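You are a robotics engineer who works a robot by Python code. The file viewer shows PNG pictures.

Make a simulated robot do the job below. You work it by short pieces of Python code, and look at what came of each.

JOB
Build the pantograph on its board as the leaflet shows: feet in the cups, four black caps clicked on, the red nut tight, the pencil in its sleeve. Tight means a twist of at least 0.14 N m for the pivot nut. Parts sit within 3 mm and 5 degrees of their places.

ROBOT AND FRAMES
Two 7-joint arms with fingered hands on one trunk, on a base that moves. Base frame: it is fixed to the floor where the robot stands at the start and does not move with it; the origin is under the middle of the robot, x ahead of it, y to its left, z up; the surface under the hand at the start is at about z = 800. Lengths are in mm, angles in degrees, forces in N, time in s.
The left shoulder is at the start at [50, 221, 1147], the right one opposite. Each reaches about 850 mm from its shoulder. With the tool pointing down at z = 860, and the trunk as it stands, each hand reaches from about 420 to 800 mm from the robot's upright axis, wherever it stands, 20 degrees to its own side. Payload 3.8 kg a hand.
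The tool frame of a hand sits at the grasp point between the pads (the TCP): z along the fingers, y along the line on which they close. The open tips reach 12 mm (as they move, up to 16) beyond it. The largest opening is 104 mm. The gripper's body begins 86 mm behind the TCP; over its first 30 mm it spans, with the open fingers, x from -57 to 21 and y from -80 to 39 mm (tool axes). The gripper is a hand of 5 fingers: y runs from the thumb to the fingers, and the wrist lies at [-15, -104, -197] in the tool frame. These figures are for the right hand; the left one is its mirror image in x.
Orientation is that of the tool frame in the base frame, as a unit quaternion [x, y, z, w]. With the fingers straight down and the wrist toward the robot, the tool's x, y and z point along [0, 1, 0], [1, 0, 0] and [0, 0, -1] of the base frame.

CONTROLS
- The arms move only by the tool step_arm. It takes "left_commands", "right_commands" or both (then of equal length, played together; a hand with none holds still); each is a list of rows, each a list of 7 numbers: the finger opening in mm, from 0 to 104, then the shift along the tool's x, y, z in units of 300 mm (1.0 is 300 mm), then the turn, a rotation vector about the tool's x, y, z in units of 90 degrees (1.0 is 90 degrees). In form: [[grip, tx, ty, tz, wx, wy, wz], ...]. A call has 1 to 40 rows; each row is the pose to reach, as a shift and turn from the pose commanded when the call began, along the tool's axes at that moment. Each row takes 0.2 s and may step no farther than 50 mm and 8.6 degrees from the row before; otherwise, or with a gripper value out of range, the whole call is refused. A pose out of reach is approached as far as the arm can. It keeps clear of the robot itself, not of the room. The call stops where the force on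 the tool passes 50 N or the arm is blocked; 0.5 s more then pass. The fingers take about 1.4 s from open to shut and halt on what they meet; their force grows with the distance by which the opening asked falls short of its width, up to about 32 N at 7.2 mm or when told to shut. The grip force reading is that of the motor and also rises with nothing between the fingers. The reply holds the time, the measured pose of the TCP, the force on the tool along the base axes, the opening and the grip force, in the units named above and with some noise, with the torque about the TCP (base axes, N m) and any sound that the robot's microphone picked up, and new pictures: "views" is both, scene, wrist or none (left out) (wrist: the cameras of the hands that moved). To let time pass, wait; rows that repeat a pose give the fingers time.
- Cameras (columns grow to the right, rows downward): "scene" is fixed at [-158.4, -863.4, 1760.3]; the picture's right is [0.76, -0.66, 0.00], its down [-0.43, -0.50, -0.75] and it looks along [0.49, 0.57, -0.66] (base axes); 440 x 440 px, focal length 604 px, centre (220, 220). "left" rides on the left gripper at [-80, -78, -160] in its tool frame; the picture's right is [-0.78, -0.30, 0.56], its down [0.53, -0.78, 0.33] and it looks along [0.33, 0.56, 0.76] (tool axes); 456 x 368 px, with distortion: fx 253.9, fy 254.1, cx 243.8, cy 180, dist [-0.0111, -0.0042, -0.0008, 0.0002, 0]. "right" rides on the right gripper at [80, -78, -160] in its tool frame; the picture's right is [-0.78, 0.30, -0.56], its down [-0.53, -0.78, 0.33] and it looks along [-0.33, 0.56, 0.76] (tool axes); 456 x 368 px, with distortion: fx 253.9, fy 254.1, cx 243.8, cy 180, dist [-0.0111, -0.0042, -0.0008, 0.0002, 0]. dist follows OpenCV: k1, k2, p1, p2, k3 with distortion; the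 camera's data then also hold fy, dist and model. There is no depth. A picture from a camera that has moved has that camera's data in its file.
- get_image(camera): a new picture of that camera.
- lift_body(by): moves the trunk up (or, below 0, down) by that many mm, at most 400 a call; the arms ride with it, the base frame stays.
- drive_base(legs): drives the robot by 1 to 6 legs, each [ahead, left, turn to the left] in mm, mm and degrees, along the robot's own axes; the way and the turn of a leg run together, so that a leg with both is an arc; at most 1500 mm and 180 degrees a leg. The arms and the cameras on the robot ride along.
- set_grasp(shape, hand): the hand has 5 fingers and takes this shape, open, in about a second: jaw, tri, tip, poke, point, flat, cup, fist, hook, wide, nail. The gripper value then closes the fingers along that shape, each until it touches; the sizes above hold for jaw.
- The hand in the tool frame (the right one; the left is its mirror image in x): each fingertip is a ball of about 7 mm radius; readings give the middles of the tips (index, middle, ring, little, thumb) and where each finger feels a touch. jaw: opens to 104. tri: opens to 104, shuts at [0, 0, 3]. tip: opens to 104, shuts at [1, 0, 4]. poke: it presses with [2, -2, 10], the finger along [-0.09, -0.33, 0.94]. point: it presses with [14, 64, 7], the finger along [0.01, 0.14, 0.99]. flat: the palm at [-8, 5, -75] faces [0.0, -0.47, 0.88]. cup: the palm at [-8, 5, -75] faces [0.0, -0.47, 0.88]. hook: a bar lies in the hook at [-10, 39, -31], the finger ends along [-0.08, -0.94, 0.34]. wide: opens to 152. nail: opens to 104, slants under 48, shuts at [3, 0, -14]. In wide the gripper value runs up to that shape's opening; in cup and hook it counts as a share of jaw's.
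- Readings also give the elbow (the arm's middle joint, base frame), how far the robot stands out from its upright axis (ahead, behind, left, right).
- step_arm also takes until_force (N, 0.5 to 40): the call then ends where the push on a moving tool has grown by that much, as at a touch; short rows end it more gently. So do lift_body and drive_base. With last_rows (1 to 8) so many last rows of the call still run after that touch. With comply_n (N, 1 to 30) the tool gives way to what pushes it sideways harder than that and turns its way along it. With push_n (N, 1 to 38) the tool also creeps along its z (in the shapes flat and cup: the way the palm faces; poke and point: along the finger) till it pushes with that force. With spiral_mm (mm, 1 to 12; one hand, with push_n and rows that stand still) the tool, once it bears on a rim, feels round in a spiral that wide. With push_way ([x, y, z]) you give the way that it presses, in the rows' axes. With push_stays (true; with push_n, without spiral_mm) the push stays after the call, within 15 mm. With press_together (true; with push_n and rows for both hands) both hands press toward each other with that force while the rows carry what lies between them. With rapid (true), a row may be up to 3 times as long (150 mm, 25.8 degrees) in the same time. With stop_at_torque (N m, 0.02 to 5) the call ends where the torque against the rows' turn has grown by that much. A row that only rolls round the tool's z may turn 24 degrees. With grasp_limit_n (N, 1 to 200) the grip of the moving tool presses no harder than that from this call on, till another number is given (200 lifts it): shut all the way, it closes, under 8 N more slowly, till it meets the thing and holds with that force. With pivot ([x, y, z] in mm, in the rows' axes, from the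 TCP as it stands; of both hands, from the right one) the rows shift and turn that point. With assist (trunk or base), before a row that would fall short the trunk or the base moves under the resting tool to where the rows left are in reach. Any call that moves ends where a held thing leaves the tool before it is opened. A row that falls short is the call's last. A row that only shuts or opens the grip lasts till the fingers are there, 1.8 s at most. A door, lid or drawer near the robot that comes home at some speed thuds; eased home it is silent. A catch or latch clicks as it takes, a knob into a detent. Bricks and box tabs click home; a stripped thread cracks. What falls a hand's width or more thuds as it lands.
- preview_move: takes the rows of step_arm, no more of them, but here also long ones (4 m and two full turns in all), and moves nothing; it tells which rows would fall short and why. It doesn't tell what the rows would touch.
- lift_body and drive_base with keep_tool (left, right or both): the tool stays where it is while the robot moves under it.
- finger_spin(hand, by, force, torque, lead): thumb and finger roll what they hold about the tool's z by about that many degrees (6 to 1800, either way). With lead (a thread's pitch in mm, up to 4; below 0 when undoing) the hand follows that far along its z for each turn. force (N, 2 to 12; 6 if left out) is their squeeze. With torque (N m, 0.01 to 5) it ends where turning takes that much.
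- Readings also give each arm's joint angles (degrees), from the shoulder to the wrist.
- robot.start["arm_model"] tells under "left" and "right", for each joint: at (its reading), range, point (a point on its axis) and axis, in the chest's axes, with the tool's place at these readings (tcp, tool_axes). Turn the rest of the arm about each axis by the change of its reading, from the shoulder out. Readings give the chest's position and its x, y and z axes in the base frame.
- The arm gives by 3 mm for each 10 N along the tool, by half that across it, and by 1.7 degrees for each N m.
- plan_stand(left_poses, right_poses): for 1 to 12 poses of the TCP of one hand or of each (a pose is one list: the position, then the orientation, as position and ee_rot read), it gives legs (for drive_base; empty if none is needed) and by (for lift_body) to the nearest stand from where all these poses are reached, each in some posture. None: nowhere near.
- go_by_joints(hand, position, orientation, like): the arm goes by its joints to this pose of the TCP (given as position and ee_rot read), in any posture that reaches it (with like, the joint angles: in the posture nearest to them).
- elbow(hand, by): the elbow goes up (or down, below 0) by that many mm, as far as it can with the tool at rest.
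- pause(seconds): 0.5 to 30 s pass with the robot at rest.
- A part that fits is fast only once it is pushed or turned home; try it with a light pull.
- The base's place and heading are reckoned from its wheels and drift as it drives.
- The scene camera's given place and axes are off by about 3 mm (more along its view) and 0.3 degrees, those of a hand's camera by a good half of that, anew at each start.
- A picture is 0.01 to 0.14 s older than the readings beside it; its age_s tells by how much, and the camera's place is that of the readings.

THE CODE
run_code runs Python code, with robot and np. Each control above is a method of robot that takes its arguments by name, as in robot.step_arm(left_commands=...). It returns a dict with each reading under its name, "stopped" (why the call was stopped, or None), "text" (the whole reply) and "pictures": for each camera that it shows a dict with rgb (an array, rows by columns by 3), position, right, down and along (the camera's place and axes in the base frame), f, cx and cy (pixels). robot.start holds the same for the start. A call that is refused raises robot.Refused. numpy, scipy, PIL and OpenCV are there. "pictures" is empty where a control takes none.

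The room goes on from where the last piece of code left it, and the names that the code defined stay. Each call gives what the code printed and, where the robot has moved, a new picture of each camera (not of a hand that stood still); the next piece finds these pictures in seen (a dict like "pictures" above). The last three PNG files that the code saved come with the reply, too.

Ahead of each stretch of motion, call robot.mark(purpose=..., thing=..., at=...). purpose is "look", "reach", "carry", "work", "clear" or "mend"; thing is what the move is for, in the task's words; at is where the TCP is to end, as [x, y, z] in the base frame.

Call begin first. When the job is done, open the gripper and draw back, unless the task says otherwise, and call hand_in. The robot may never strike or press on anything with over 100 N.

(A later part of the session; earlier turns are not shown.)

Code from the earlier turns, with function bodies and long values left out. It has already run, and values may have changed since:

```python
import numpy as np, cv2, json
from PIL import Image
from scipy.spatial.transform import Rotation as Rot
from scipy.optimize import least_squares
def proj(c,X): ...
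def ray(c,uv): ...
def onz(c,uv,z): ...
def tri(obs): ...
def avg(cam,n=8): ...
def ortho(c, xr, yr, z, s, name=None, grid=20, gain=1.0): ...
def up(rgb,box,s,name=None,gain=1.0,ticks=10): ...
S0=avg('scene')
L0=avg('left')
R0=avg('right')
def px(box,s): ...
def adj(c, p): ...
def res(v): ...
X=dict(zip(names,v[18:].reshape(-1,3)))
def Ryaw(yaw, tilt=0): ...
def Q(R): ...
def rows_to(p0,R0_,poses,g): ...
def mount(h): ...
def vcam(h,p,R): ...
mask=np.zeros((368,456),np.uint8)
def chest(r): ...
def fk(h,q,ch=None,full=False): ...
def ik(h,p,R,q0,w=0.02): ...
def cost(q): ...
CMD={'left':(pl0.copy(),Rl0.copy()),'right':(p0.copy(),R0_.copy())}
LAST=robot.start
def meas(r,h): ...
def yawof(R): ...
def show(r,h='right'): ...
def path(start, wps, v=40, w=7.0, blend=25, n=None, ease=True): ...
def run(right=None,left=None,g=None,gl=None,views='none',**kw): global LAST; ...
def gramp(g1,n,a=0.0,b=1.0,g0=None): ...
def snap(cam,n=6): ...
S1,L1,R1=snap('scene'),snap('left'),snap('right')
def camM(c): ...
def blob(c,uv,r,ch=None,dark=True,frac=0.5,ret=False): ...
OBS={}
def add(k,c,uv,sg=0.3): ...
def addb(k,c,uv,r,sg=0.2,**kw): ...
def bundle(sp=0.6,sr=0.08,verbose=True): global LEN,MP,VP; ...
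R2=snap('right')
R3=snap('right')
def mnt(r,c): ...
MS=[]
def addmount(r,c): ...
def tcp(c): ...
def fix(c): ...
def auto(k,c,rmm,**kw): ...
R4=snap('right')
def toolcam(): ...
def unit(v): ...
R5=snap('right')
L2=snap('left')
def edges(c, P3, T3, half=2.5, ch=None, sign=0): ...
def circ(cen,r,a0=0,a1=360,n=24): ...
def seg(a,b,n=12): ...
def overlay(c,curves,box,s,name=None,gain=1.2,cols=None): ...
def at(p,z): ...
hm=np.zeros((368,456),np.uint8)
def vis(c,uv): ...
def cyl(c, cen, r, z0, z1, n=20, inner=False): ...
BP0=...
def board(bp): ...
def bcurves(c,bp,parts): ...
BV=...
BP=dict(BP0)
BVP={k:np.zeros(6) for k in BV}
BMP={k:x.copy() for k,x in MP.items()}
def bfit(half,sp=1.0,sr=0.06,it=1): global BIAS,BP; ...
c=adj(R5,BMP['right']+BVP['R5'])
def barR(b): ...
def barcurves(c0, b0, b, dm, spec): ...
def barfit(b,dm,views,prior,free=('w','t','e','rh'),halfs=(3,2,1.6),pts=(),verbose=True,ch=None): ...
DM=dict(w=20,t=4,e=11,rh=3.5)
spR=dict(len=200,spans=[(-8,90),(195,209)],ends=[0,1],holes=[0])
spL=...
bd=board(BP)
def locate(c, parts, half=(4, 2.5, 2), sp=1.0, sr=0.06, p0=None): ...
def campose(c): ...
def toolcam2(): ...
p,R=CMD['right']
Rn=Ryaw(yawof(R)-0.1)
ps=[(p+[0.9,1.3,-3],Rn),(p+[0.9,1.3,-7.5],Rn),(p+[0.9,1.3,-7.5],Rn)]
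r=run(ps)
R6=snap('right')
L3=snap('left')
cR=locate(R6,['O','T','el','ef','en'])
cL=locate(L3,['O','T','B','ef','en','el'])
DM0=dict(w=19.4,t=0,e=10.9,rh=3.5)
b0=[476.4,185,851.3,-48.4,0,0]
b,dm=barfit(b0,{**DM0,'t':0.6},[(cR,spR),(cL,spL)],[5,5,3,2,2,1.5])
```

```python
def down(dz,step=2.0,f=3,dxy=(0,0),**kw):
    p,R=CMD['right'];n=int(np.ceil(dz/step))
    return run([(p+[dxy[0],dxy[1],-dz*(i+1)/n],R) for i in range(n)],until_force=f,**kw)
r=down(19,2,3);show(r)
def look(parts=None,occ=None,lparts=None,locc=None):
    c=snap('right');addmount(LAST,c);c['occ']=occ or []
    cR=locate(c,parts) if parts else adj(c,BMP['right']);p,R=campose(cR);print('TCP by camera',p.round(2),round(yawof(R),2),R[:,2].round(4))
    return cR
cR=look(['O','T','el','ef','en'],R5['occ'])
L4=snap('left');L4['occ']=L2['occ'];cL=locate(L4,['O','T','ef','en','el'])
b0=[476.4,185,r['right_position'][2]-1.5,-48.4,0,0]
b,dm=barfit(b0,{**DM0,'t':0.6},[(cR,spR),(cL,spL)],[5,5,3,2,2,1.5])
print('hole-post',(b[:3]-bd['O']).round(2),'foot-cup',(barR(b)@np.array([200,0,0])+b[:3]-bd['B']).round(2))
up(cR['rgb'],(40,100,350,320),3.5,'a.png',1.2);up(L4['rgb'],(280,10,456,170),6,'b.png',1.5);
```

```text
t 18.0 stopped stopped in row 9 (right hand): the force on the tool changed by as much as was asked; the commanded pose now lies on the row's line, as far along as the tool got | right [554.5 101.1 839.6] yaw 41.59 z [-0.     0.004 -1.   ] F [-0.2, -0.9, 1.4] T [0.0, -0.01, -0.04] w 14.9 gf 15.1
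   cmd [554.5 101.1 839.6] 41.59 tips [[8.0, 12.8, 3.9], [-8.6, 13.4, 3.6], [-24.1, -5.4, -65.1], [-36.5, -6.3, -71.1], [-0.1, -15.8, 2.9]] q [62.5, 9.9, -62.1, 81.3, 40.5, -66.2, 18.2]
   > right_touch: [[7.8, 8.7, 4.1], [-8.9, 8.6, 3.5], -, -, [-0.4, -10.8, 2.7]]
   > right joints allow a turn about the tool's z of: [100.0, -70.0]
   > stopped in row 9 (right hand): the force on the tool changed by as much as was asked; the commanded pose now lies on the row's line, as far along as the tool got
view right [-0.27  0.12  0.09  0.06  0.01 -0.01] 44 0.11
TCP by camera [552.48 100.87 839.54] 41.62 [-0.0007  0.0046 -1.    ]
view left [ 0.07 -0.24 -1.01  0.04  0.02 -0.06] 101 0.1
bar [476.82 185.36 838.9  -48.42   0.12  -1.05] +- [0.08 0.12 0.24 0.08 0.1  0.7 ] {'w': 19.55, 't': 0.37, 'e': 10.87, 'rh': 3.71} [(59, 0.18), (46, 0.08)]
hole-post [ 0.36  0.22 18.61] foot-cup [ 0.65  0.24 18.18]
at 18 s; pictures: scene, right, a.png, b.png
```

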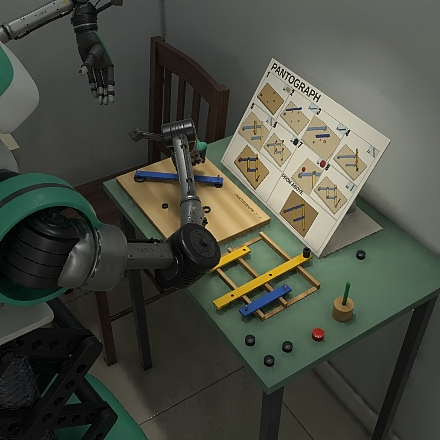

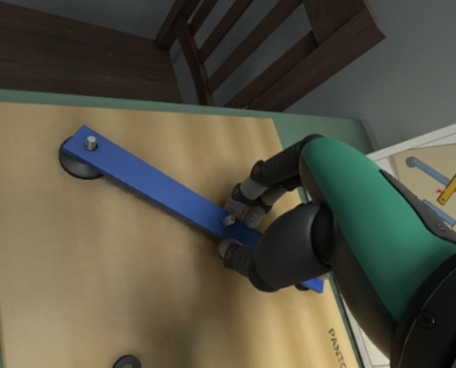

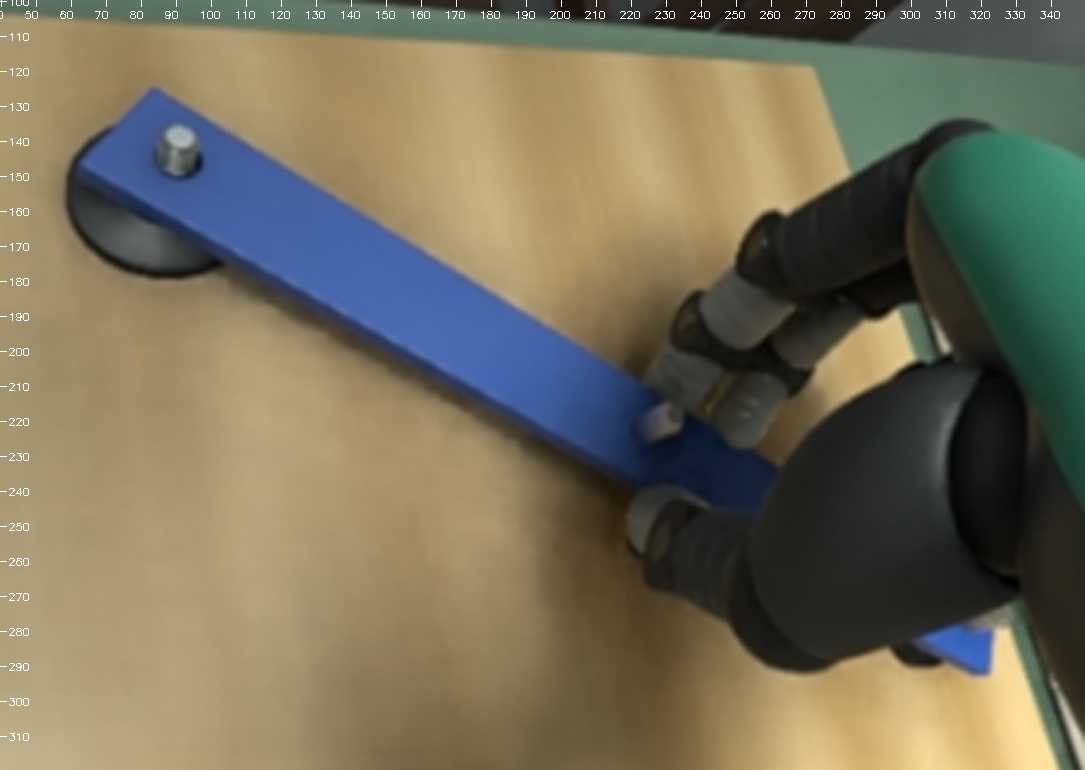

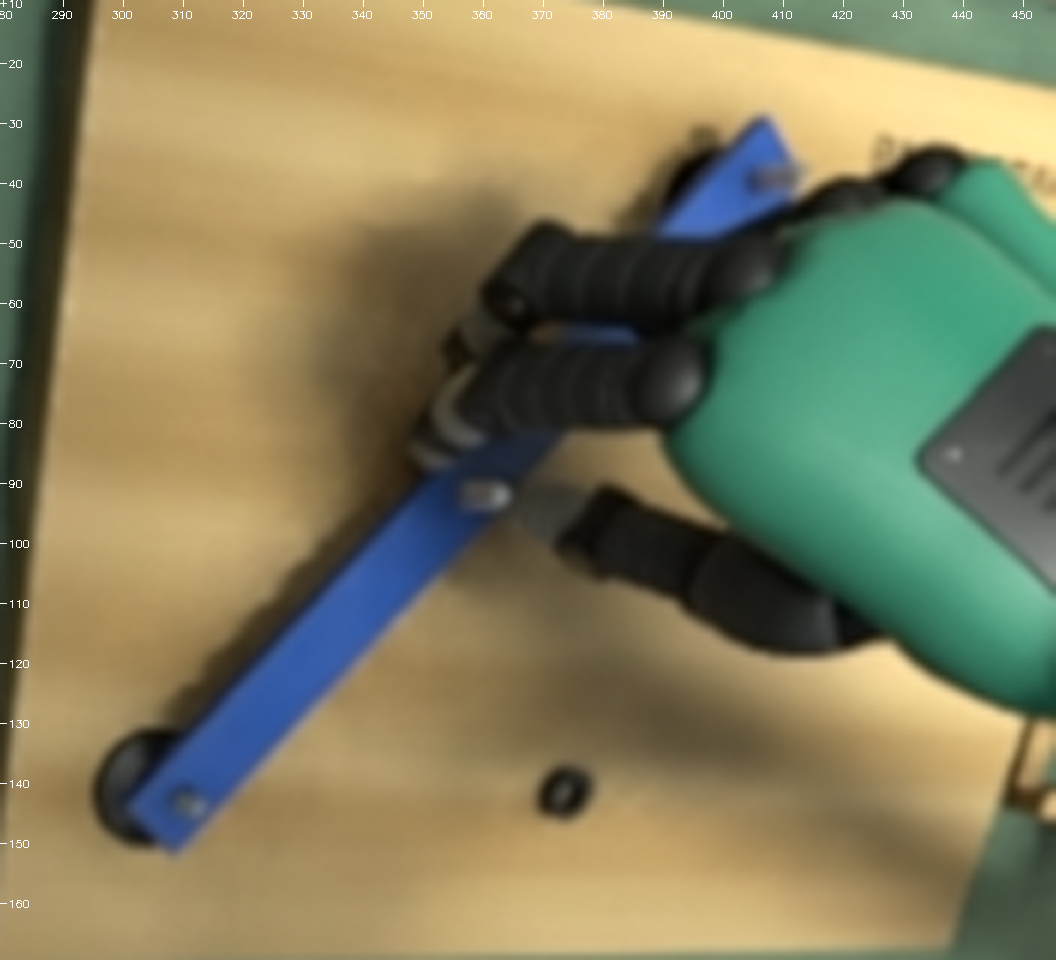

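```python
CMD['right']=(np.array([552.6,100.6,839.3]),Rn)
S2=snap('scene',12);cS=adj(S2,BMP['scene'])
im=overlay(cS,[np.array([[389.9,-305.5,803.5],[489.4,-315.3,803.5]])],(225,270,305,330),13,'a.png',1.5)
im=up(S2['rgb'],(120,150,240,225),9,'b.png',1.4)
# leaflet, rectified from the start pictures
def leaf(c,name,s=3,g=1.2):
    BL=np.array([689.5,121.5,808.]);BR=np.array([627.2,-289.4,800.]);TL=np.array([832,93.5,1069.])
    BL[2]=BR[2]=804
    u=np.linspace(0,1,int(415*s));v=np.linspace(1,0,int(300*s));U,V=np.meshgrid(u,v)
    Pw=BL+U[...,None]*(BR-BL)+V[...,None]*(TL-BL);uv=proj(c,Pw).astype(np.float32)
    Image.fromarray(np.clip(g*cv2.remap(c['rgb'].astype(np.float32),uv[...,0],uv[...,1],cv2.INTER_LANCZOS4),0,255).astype(np.uint8)).save(name)
leaf(cS,'c.png')
```

```text
at 18 s; pictures: a.png, b.png, c.png
```

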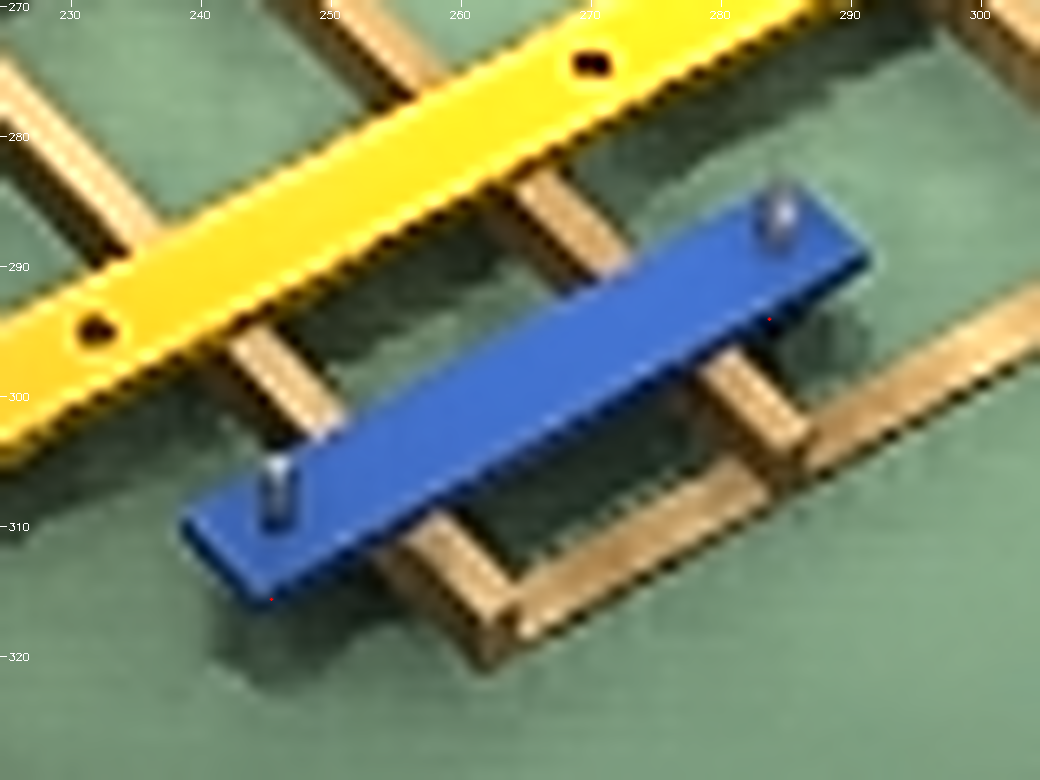

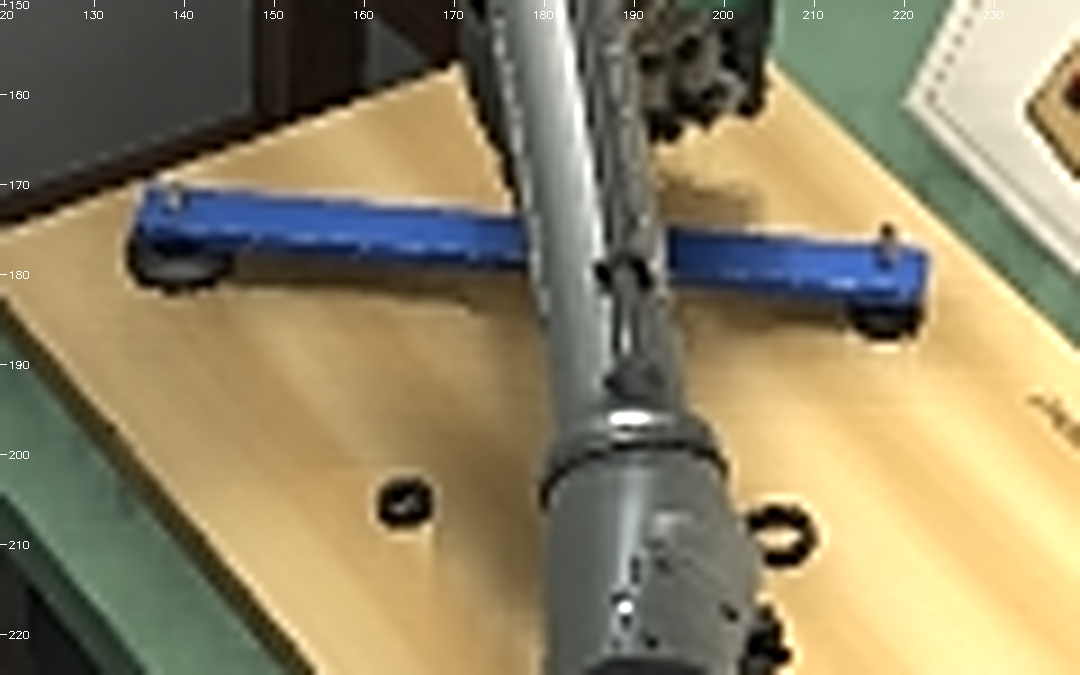

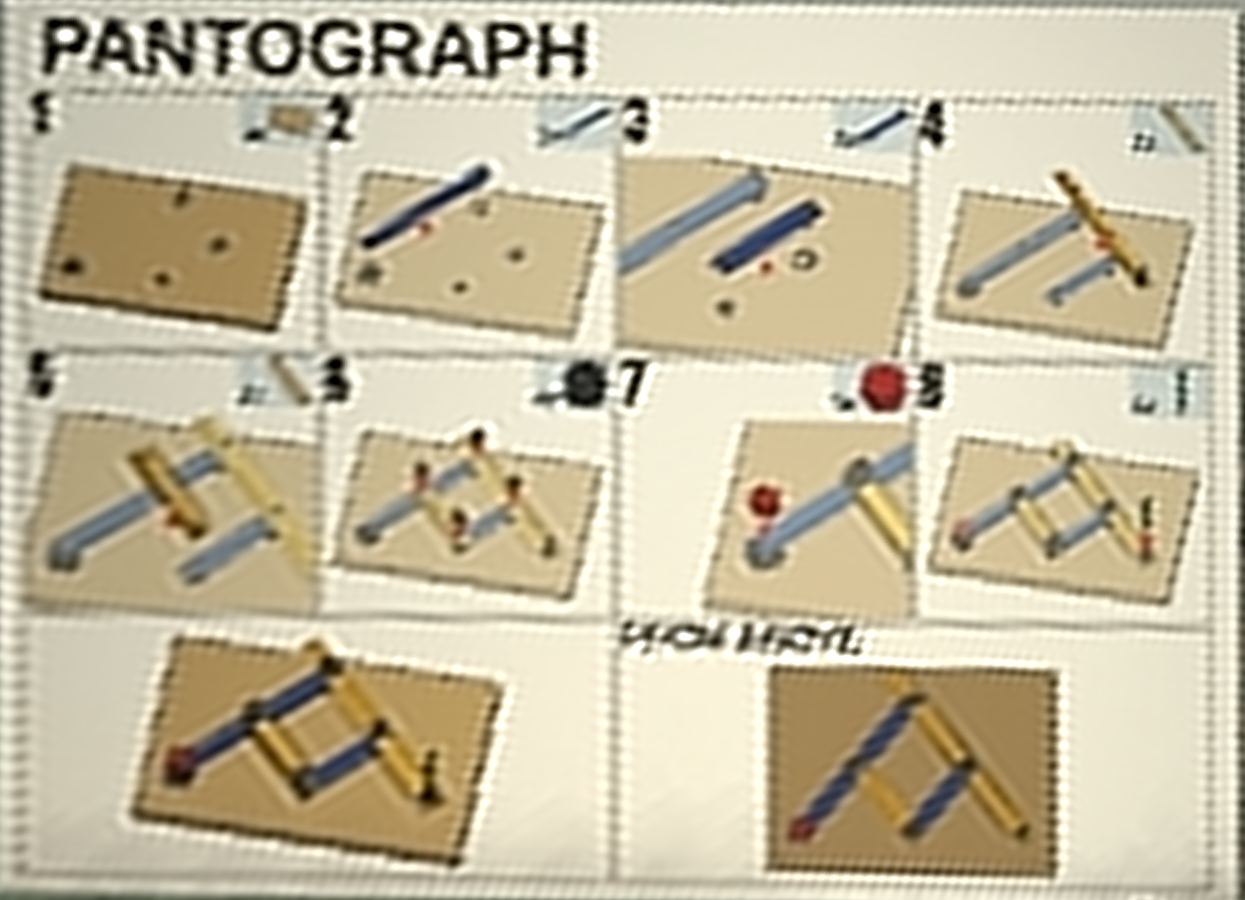

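```python
p,R=CMD['right']
robot.mark(purpose='clear',thing='long blue bar',at=[p[0],p[1],880])
r=run([(p,R)],g=32)
gp=(np.array([440.0,-309.8,822.0]),Ryaw(84.3))
robot.mark(purpose='reach',thing='short blue bar',at=gp[0].tolist())
ps=path(CMD['right'],[(at(p,895),R),(at(gp[0],885),gp[1]),gp],v=34,blend=24);ps+=[ps[-1]]
print(len(ps),[p.round().tolist() for p,R in ps])
r=run(ps);show(r)
def locpts(c,keys,sp=1.0,sr=0.06,rmm=4.5):
    c0=adj(c,BMP['right']);ob=[]
    for k in keys:
        uv=proj(c0,X[k]);d=(X[k]-c0['position'])@c0['along'];rr=int(np.ceil(rmm*c['f']/d+2.5))
        ob.append((X[k],blob(c,blob(c,uv,rr),rr)))
    s=least_squares(lambda v:np.concatenate([(proj(adj(c,BMP['right']+v),x)-uv)/0.25 for x,uv in ob]+[v/np.array([sp]*3+[sr]*3)]),np.zeros(6))
    print('view',s.x.round(2),s.fun[:-6].round(1));return adj(c,BMP['right']+s.x)
# re-triangulate the rack's holes in the board fit's frame
CV={k:adj(BV[k][0],BMP[BV[k][0]['cam']]+BVP[k]) for k in BV};CV['R0']=adj(R0,BMP['right']+VP['R0']);CV['S0']=CV['S1']
key={id(R0):'R0',id(R1):'R1',id(R2):'R2',id(R3):'R3',id(R4):'R4',id(S0):'S0',id(S1):'S1',id(L0):'L0',id(L1):'L1'}
for k in OBS:
    if k.startswith(('sy','ly','sb','cap','nut','pen','table')):
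        ob=[(CV[key[id(c)]],uv,sg) for c,uv,sg in OBS[k]]
        s=least_squares(lambda x:np.concatenate([(proj(c,x)-uv)/sg for c,uv,sg in ob]),X[k]);X[k]=s.x;print(k,s.x.round(1),round(abs(s.fun).max(),1))
R7=snap('right');addmount(r,R7);up(R7['rgb'],(20,80,330,330),3.5,'a.png',1.2)
```

```text
20 [[553.0, 101.0, 850.0], [552.0, 100.0, 877.0], [548.0, 86.0, 893.0], [541.0, 57.0, 894.0], [532.0, 26.0, 893.0], [524.0, -4.0, 892.0], [515.0, -35.0, 892.0], [507.0, -65.0, 891.0], [499.0, -96.0, 890.0], [490.0, -126.0, 889.0], [482.0, -157.0, 889.0], [474.0, -187.0, 888.0], [465.0, -218.0, 887.0], [457.0, -248.0, 886.0], [448.0, -279.0, 886.0], [442.0, -303.0, 879.0], [440.0, -310.0, 854.0], [440.0, -310.0, 830.0], [440.0, -310.0, 822.0], [440.0, -310.0, 822.0]]
t 23.9 stopped None | right [ 441.8 -308.9  823.4] yaw 84.27 z [ 0.     0.002 -1.   ] F [-0.9, -1.2, 2.7] T [0.12, -0.02, 0.03] w 32.6 gf 0.1
   cmd [ 440.  -309.8  822. ] 84.30 tips [[7.9, 22.8, 4.1], [-9.5, 21.7, 2.7], [-24.8, -6.9, -55.8], [-36.2, -8.9, -61.9], [0.1, -23.9, 3.8]] q [35.0, 69.0, -34.7, 96.1, 106.2, -73.1, -73.2]
   > right_touch: [-, [-8.8, 35.3, 3.5], -, -, -]
   > right joints allow a turn about the tool's z of: [210.0, -120.0]
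sy_near [ 403.6 -166.7  822.4] 1.1
sy_far [ 502.6 -176.7  822.7] 2.1
ly_h1 [ 394.4 -258.9  821.7] 2.8
ly_h2 [ 493.5 -268.9  823.3] 2.7
ly_sl [ 592.4 -278.3  840.6] 0.9
sb_neartop [ 389.7 -306.4  835.3] 0.1
sb_fartop [ 489.8 -315.4  832.6] 0.9
sb_c1 [ 379.9 -296.2  820.3] 0.1
sb_c2 [ 377.6 -315.2  821.7] 0.4
sb_c3 [ 498.9 -326.5  822.2] 0.1
sb_c4 [ 501.7 -307.   819.6] 0.9
ly_c [ 351.5 -265.9  820.1] 0.3
cap1 [ 352.9 -357.9  808.5] 0.4
cap2 [ 348.1 -415.8  808.2] 0.1
cap3 [ 396.9 -415.4  807.9] 0.2
cap4 [ 698.4 -346.6  807.6] 0.3
nut [ 461.7 -435.1  810.7] 0.1
pen_top [ 540.7 -427.9  895.5] 0.1
pen_base [ 539.5 -429.4  835.6] 0.0
tablecorner [ 309.  -454.2  802.3] 0.5
at 24 s; pictures: scene, right, a.png
```

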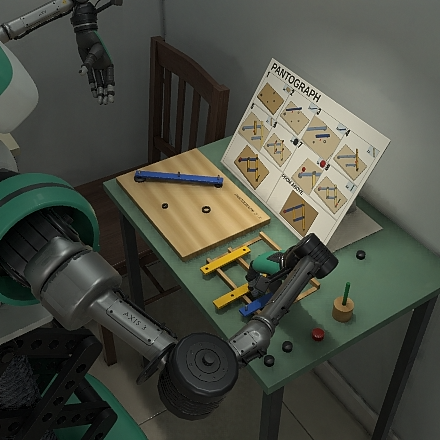

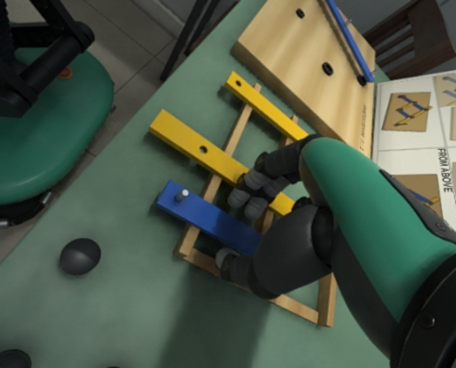

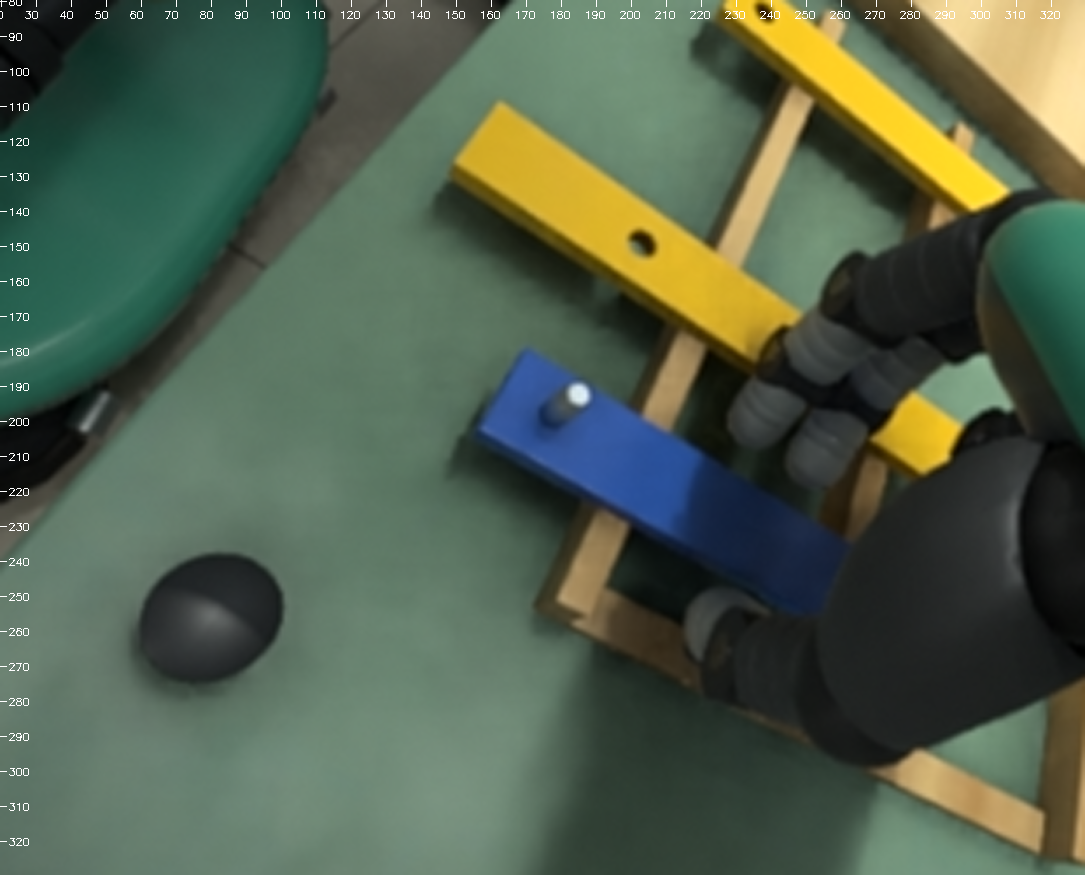

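```python
print(campose(adj(R7,BMP['right']))[0])
r=run([CMD['right']],g=0,grasp_limit_n=15);show(r)
R8=snap('right');addmount(r,R8);cR=locate(R8,['T','C','en','er']) ;print(campose(cR)[0])
for k in ('sy_near','ly_h1'):
    uv=blob(R8,proj(cR,X[k]),8);print(k,onz(cR,uv,821.7).round(1),X[k].round(1))
up(R8['rgb'],(120,50,330,290),5,'a.png',1.2)
```

```text
[ 441.26456957 -309.81525557  824.46000739]
t 25.4 stopped None | right [ 440.7 -310.   823.1] yaw 84.38 z [-0.002 -0.002 -1.   ] F [-0.2, 0.3, 1.1] T [-0.04, -0.03, -0.02] w 17.3 gf 14.8
   cmd [ 440.  -309.8  822. ] 84.30 tips [[8.0, 13.6, 3.8], [-8.7, 13.8, 2.6], [-24.8, -7.8, -60.0], [-36.0, -7.8, -66.2], [0.2, -15.9, 1.5]] q [35.0, 69.0, -34.8, 96.2, 106.0, -73.0, -73.1]
   > left_mean force: [0.07, 0.11, -0.02]
   > right_mean force: [0.07, -0.03, 0.93]
   > right_touch: [[8.2, 9.2, 4.0], [-9.2, 8.9, 2.9], -, -, [0.7, -10.3, 2.2]]
   > right joints allow a turn about the tool's z of: [210.0, -120.0]
view right [ 0.09  0.57  0.78 -0.05 -0.04  0.01] 68 0.09
[ 441.55271477 -308.4033774   821.96094789]
sy_near [ 403.8 -165.9  821.7] [ 403.6 -166.7  822.4]
ly_h1 [ 394.9 -257.6  821.7] [ 394.4 -258.9  821.7]
at 25 s; pictures: scene, right, a.png
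```

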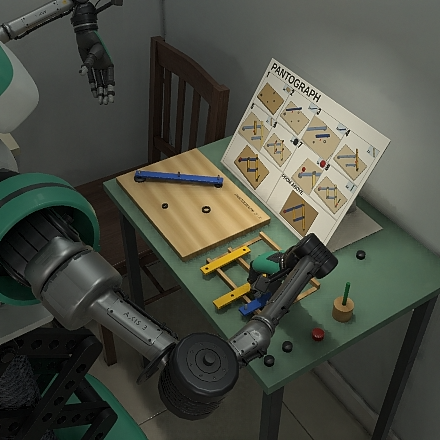

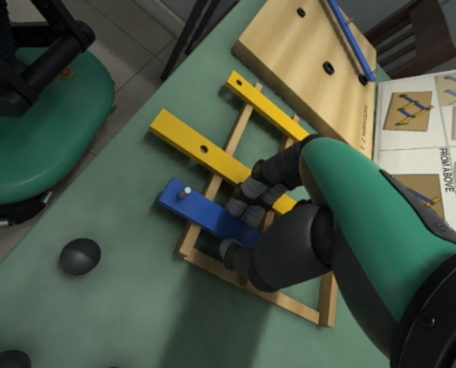

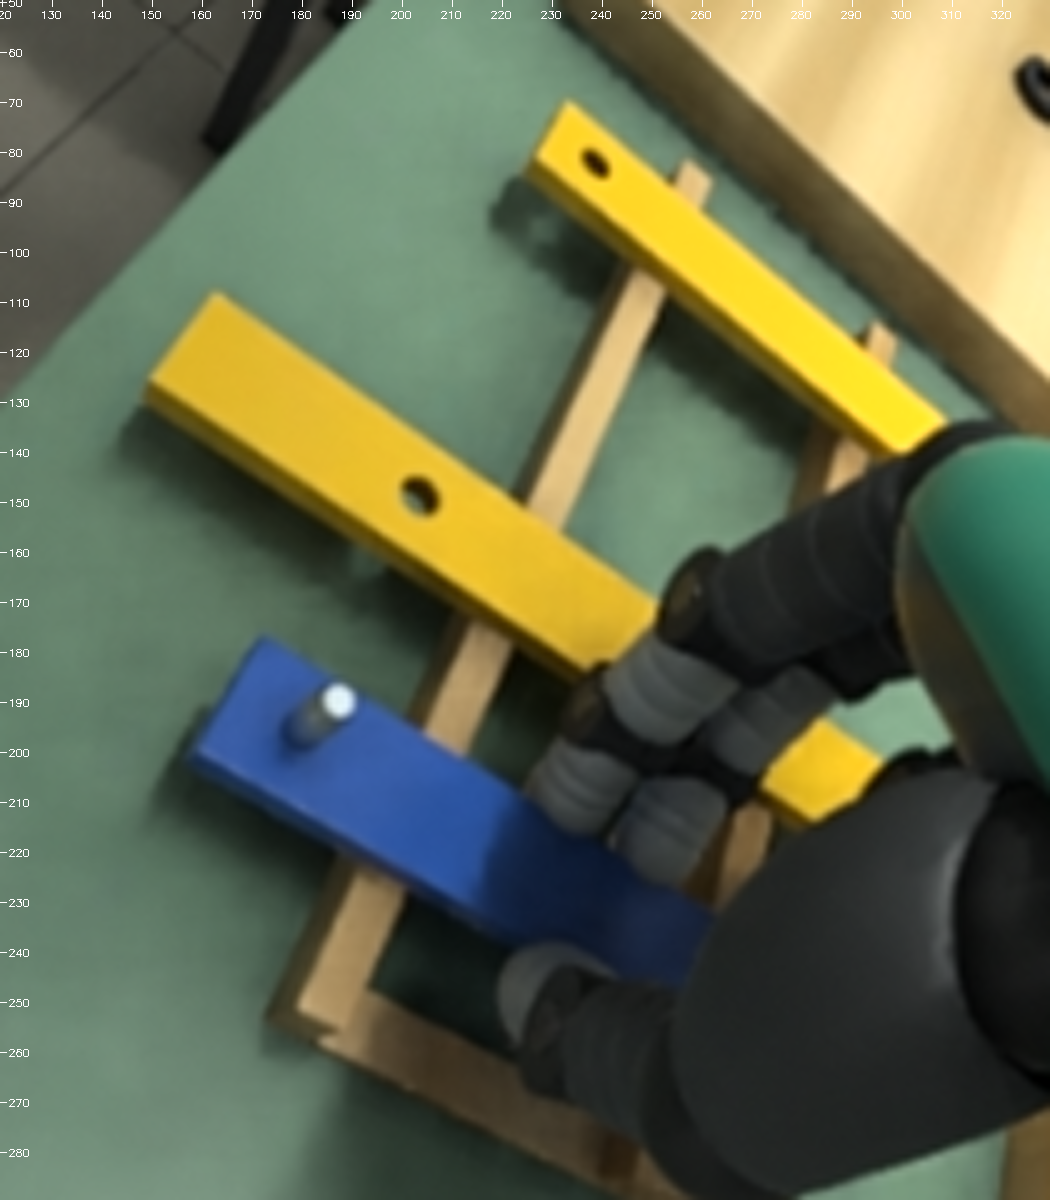

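```python
def inhand(c):
    # the right camera for a tool at the origin with yaw 90 (bar along +x)
    T_=toolcam2();R=Ryaw(90);d=dict(c);d['position']=R@T_['position']
    for k in ('right','down','along'): d[k]=R@T_[k]
    return d
spS=dict(len=100,spans=[(-8,35)],ends=[0],holes=[],occ=[[(174,198),(184,183),(194,189),(182,203)]])
ci=inhand(R8);uvp=blob(R8,(187,189.3),6,dark=False,ch=(1,1,0));print(uvp)
bi,dm=barfit([-50,-0.5,-1,0,0,0],DM0,[(ci,spS)],[5,5,0.7,2,1,1],free=('w','e'),ch=(-0.5,0,1),pts=[(ci,(0,0,12),uvp,0.5)])
print('pin top in hand',onz(ci,uvp,bi[2]+12))
def place(bi,P0,ang,z):
    # tool pose that puts the bar's origin over P0 with heading ang
    yaw=ang-bi[3]+90;Rz=Rot.from_euler('z',yaw-90,degrees=True).as_matrix()
    p=np.array(P0,float)-Rz@bi[:3];p[2]=z;return p,Ryaw(yaw)
tg=place(bi,bd['T'],BP['a1'],851);print(tg[0],yawof(tg[1]))
robot.mark(purpose='carry',thing='short blue bar',at=[tg[0][0],tg[0][1],839.5])
p,R=CMD['right']
ps=path(CMD['right'],[(at(p,878),R),(at(tg[0],878),tg[1]),tg],v=32,blend=22);ps+=[ps[-1]]
print(len(ps),[p.round().tolist() for p,R in ps])
r=run(ps);show(r)
R9=snap('right');addmount(r,R9);L5=snap('left')
up(R9['rgb'],(60,40,360,320),3.5,'a.png',1.2);up(L5['rgb'],(280,10,456,170),6,'b.png',1.5);
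```

```text
[187.36393443 189.67739071]
bar [-50.66   0.69  -0.75  -0.47  -0.12  -0.31] +- [0.43 0.38 0.76 0.57 0.93 1.03] {'w': 20.07, 't': 0.0, 'e': 11.06, 'rh': 3.5} [(16, 0.11), (2, 0.74)]
pin top in hand [-50.41103113   1.68243335  11.2507226 ]
[491.94511641  18.30650597 851.        ] 41.98492543774747
16 [[440.0, -310.0, 833.0], [440.0, -309.0, 859.0], [442.0, -295.0, 877.0], [447.0, -266.0, 878.0], [452.0, -235.0, 878.0], [457.0, -204.0, 878.0], [462.0, -172.0, 878.0], [467.0, -141.0, 878.0], [472.0, -110.0, 878.0], [476.0, -79.0, 878.0], [481.0, -48.0, 878.0], [486.0, -17.0, 878.0], [491.0, 10.0, 874.0], [492.0, 18.0, 859.0], [492.0, 18.0, 851.0], [492.0, 18.0, 851.0]]
t 29.1 stopped None | right [494.7  19.2 850.8] yaw 42.10 z [ 0.002 -0.001 -1.   ] F [0.5, -0.5, 0.2] T [-0.03, 0.01, 0.02] w 15.9 gf 15.0
   cmd [491.9  18.3 851. ] 41.98 tips [[8.2, 13.3, 3.9], [-8.9, 14.2, 4.0], [-25.3, -4.3, -64.5], [-37.2, -4.9, -71.1], [-1.4, -16.3, 2.4]] q [53.8, 27.4, -57.1, 106.5, 41.6, -71.8, 20.1]
   > right_touch: [[7.0, 9.0, 4.8], [-9.0, 8.6, 4.3], -, -, [0.2, -11.3, 3.4]]
   > right joints allow a turn about the tool's z of: [80.0, -170.0]
at 29 s; pictures: scene, right, a.png, b.png
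```

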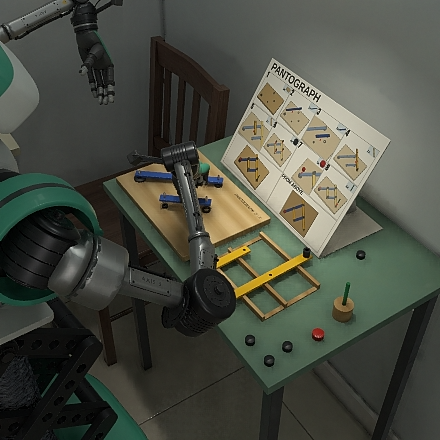

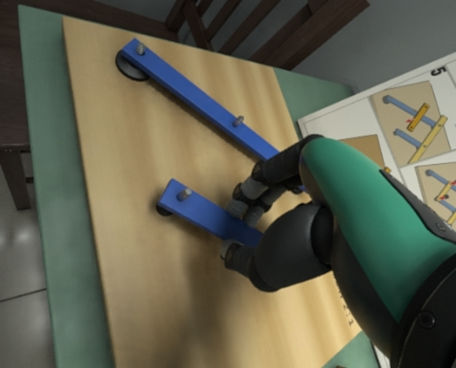

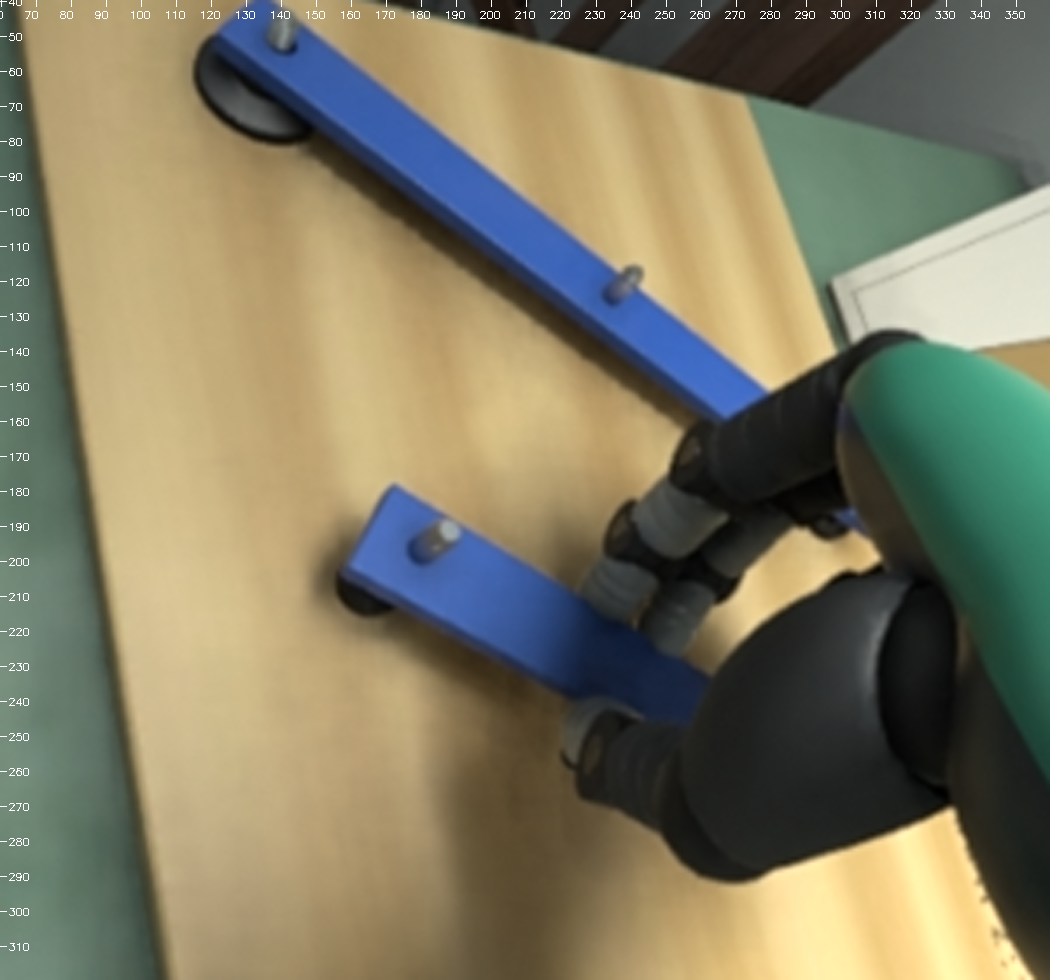

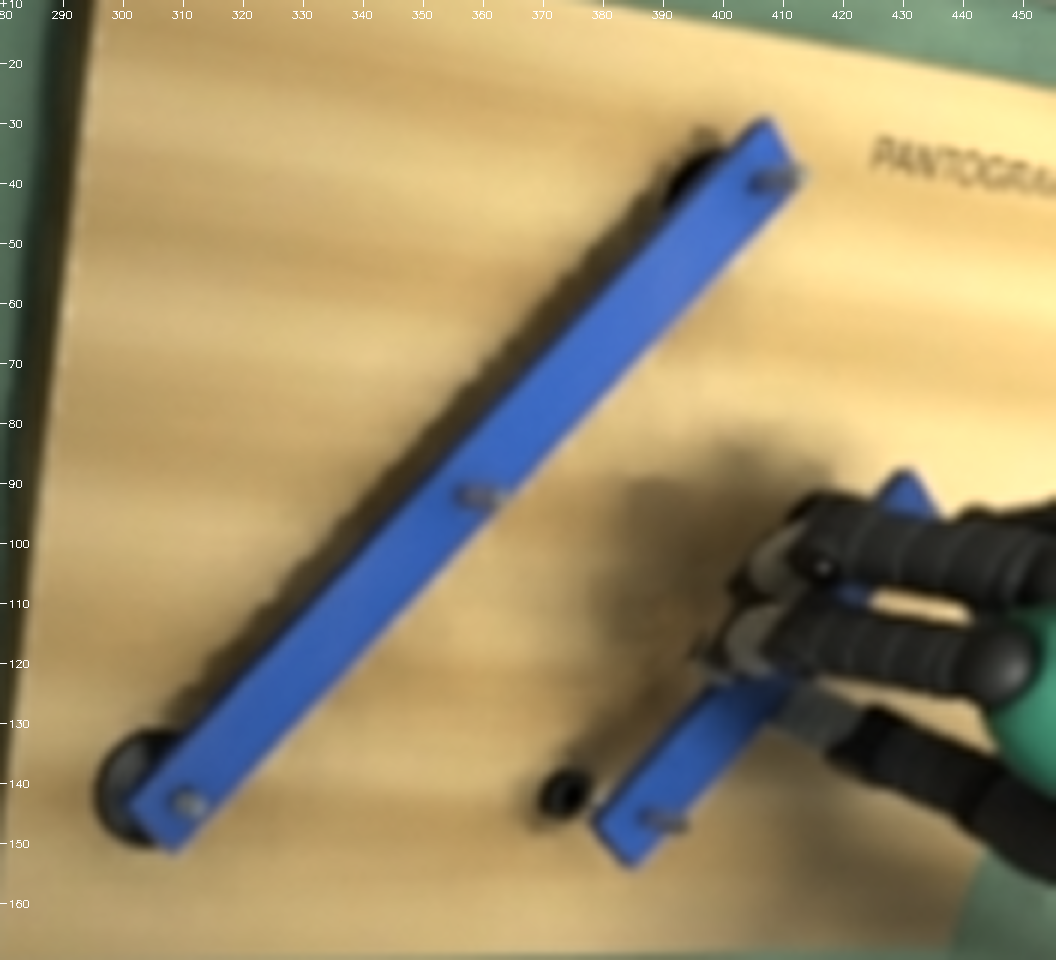

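```python
def occ_bar(c,b,s0,s1,w=11.5,z0=-5,z1=1):
    Pc=np.array([(s,y,z) for s in (s0,s1) for y in (-w,w) for z in (z0,z1)],float)@barR(b).T+b[:3]
    return cv2.convexHull(proj(c,Pc).astype(np.float32))[:,0].tolist()
LB=np.array([bd['O'][0],bd['O'][1],838.4,BP['a1'],0,0]);b0=np.array([bd['T'][0]+0.5,bd['T'][1],850,BP['a1'],0,0])
c0=adj(R9,BMP['right']);R9['occ']=[occ_bar(c0,LB,-12,212),occ_bar(c0,b0,-12,112)]
cR=locate(R9,['O','T','el','ef','en','er']);print(campose(cR)[0],yawof(campose(cR)[1]))
c0=adj(L5,BMP['left']);L5['occ']=[occ_bar(c0,LB,-12,212),occ_bar(c0,b0,-12,112)]
cL=locate(L5,['O','T','B','el','ef','en'])
S3=snap('scene');cS=adj(S3,BMP['scene'])
spSL=dict(len=100,spans=[(-8,35),(95,109)],ends=[0,1],holes=[],occ=[[(395,122),(403,98),(418,91),(456,97),(456,160),(418,138),(406,128)],[(385,143),(396,143),(396,150),(385,150)]])
uvp=blob(R9,(187.3,191.5),5,dark=False,ch=(1,1,0));print(uvp)
b,dm=barfit(b0,DM0,[(cR,spS)],[5,5,0.7,2,1,1],free=('w','e'),ch=(-0.5,0,1))
print('T',(b[:3]-bd['T']).round(2),'C',(barR(b)@np.array([100,0,-14])+b[:3]-bd['C']).round(2))
b,dm=barfit(b0,{**DM0,'t':0.3},[(cR,spS),(cL,spSL)],[5,5,2,2,2,1.5],free=('w','e','t'),ch=(-0.5,0,1))
print('T',(barR(b)@np.array([0,0,-16])+b[:3]-bd['T']).round(2),'C',(barR(b)@np.array([100,0,-16])+b[:3]-bd['C']).round(2))
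spLB=dict(len=200,spans=[(-8,85),(112,150)],ends=[0],holes=[]);spLBL=dict(len=200,spans=[(-8,90),(110,195)],ends=[0],holes=[])
LB,dm2=barfit(LB,{**DM0,'t':0.3},[(cR,spLB),(cL,spLBL)],[3,3,2,2,2,1.5],free=('w','e','t'),ch=(-0.5,0,1))
overlay(cR,[barcurves(cR,b,b,dm,spS)[0],bcurves(cR,BP,['T'])[0],np.array([barR(b)@np.array([0,0,z])+b[:3] for z in (0,12)])],(140,160,240,250),10,'a.png');overlay(cL,[barcurves(cL,b,b,dm,spSL)[0]],(360,75,456,165),10,'b.png',1.5);
overlay(cS,[np.array([barR(b)@np.array([s,0,z])+b[:3] for z in (0,12,-18) for s in (0,100)])],(150,180,225,225),12,'c.png',1.4);
```

```text
view right [-0.19  1.19  0.8  -0.03 -0.01 -0.03] 73 0.1
[493.54171741  17.98114593 850.02434792] 42.10144687281603
view left [-0.01 -0.44 -1.08  0.03  0.   -0.06] 94 0.1
[188.33035029 190.28376919]
bar [459.26  55.03 850.11 -47.85  -0.07   0.32] +- [0.42 0.36 0.71 0.55 0.94 1.05] {'w': 19.88, 't': 0.0, 'e': 10.89, 'rh': 3.5} [(16, 0.02)]
T [ 0.69 -1.39 29.83] C [ 1.65 -0.67 15.95]
bar [458.96  54.79 851.22 -47.18   1.35  -0.37] +- [0.23 0.21 0.36 0.32 0.38 1.04] {'w': 19.72, 't': 0.5, 'e': 10.97, 'rh': 3.5} [(16, 0.08), (21, 0.1)]
T [ 0.06 -1.42 14.94] C [ 1.79  0.06 12.58]
bar [477.27 184.63 838.79 -48.38  -0.05  -0.94] +- [0.29 0.33 0.24 0.07 0.09 0.57] {'w': 20.46, 't': 0.45, 'e': 10.88, 'rh': 3.5} [(44, 0.1), (66, 0.08)]
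at 29 s; pictures: a.png, b.png, c.png
```

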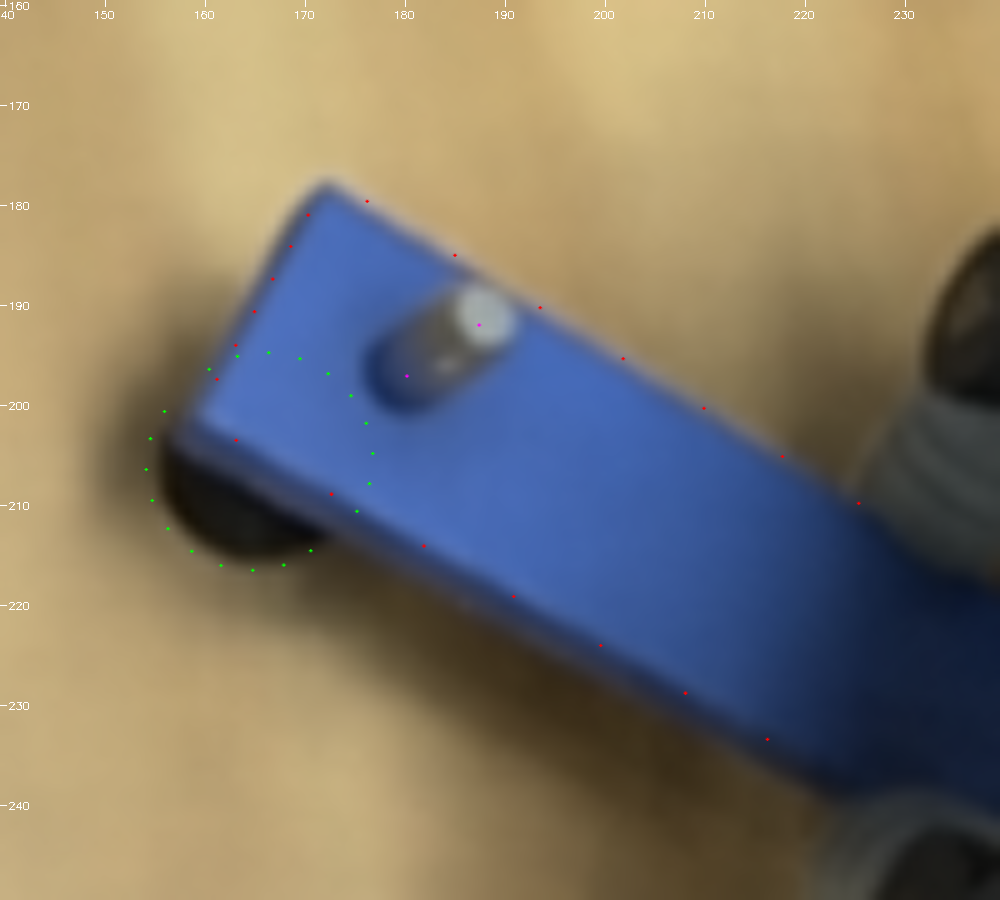

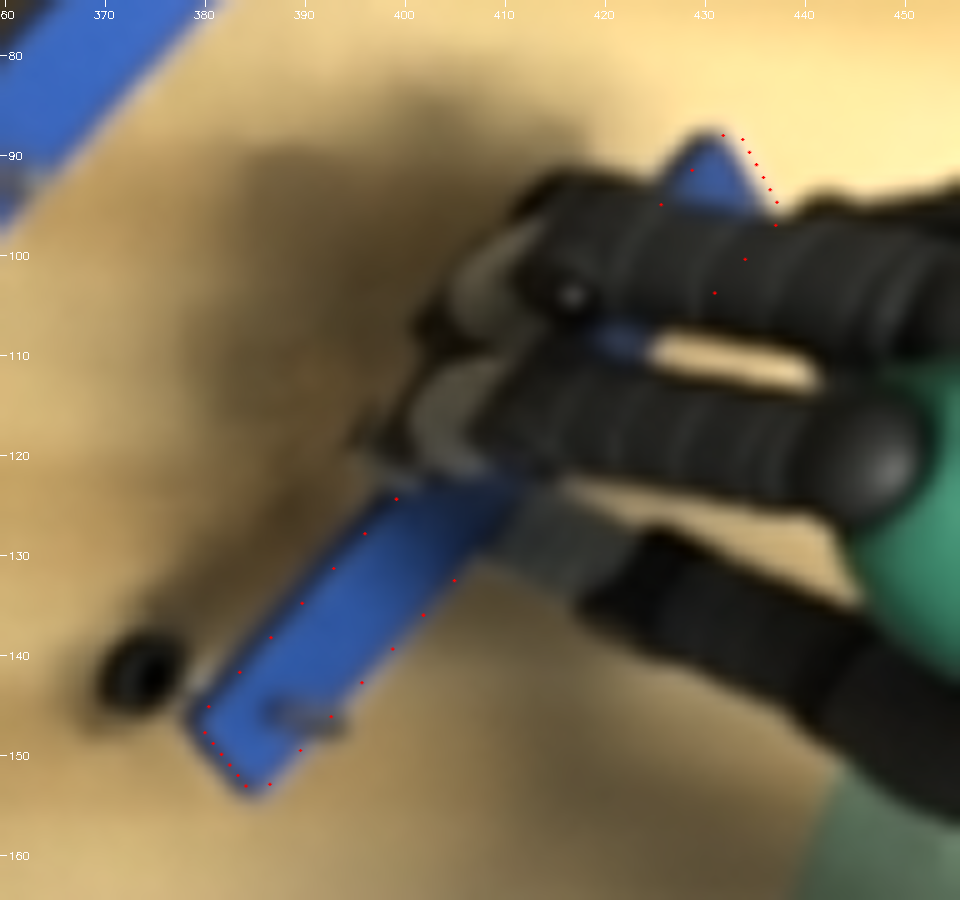

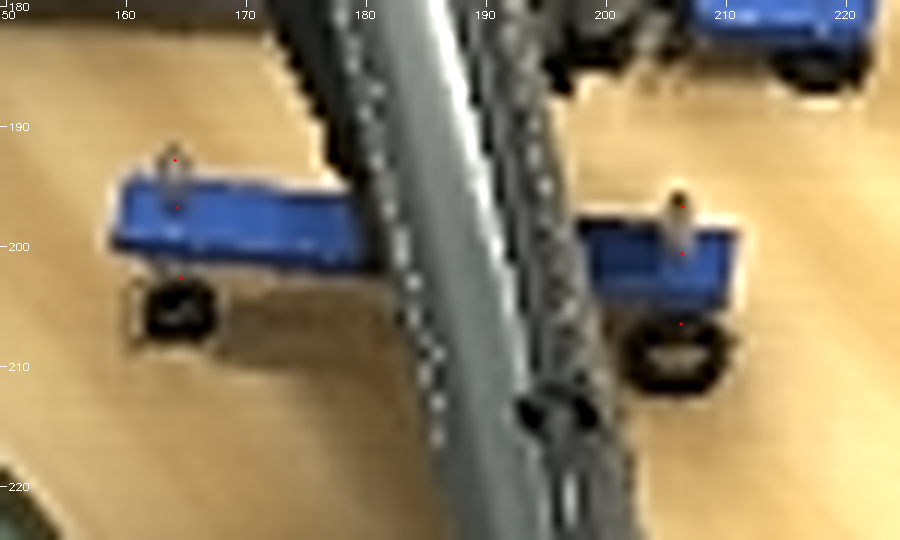

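```python
p,R=CMD['right'];Rn=Ryaw(yawof(R)-0.6)
ps=[(p+[-1.1,1.1,-2],Rn),(p+[-1.1,1.1,-4.5],Rn),(p+[-1.1,1.1,-4.5],Rn)]
r=run(ps);show(r)
R10=snap('right');addmount(r,R10);b0=np.array([bd['T'][0],bd['T'][1],845.6,BP['a1'],0,0])
c0=adj(R10,BMP['right']);R10['occ']=[occ_bar(c0,LB,-12,212),occ_bar(c0,b0,-12,112)]
cR=locate(R10,['O','T','el','ef','en','er']);print(campose(cR)[0],yawof(campose(cR)[1]));b0[2]=campose(cR)[0][2]+0.1
b,dm=barfit(b0,DM0,[(cR,spS)],[5,5,0.7,2,1,1],free=('w','e'),ch=(-0.5,0,1))
print('T',(b[:3]-bd['T']).round(2),'C',(barR(b)@np.array([100,0,-14])+b[:3]-bd['C']).round(2))
S3=snap('scene');cS=adj(S3,BMP['scene'])
overlay(cR,[barcurves(cR,b,b,dm,spS)[0],bcurves(cR,BP,['T'])[0],np.array([barR(b)@np.array([0,0,z])+b[:3] for z in (0,12)])],(140,160,240,250),10,'a.png')
overlay(cS,[np.array([bd[k]+[0,0,z] for z in (0,25,37) for k in 'TC'])],(150,180,225,225),12,'c.png',1.4);
```

```text
t 30.0 stopped None | right [492.9  20.  846.8] yaw 41.59 z [ 0.001  0.002 -1.   ] F [-0.2, 0.0, 0.0] T [-0.01, 0.02, 0.0] w 15.9 gf 15.3
   cmd [490.8  19.4 846.5] 41.38 tips [[8.2, 13.3, 3.9], [-8.9, 14.2, 4.0], [-25.3, -4.3, -64.5], [-37.2, -4.9, -71.1], [-1.4, -16.3, 2.4]] q [53.3, 27.2, -57.4, 106.5, 40.6, -71.7, 20.9]
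   > right_touch: [[8.4, 9.0, 4.2], [-9.5, 9.2, 4.7], -, -, [-0.5, -10.8, 2.7]]
   > right joints allow a turn about the tool's z of: [80.0, -180.0]
view right [ 0.79 -0.57  0.44 -0.02 -0.02 -0.05] 73 0.1
[492.43461016  19.5371607  845.98612831] 41.62838275462903
bar [458.24  56.76 846.2  -48.24   0.02   0.29] +- [0.42 0.36 0.71 0.56 0.93 1.03] {'w': 19.83, 't': 0.0, 'e': 10.9, 'rh': 3.5} [(16, 0.03)]
T [-0.33  0.34 25.91] C [ 0.09  0.61 11.87]
at 30 s; pictures: scene, right, a.png, c.png
```

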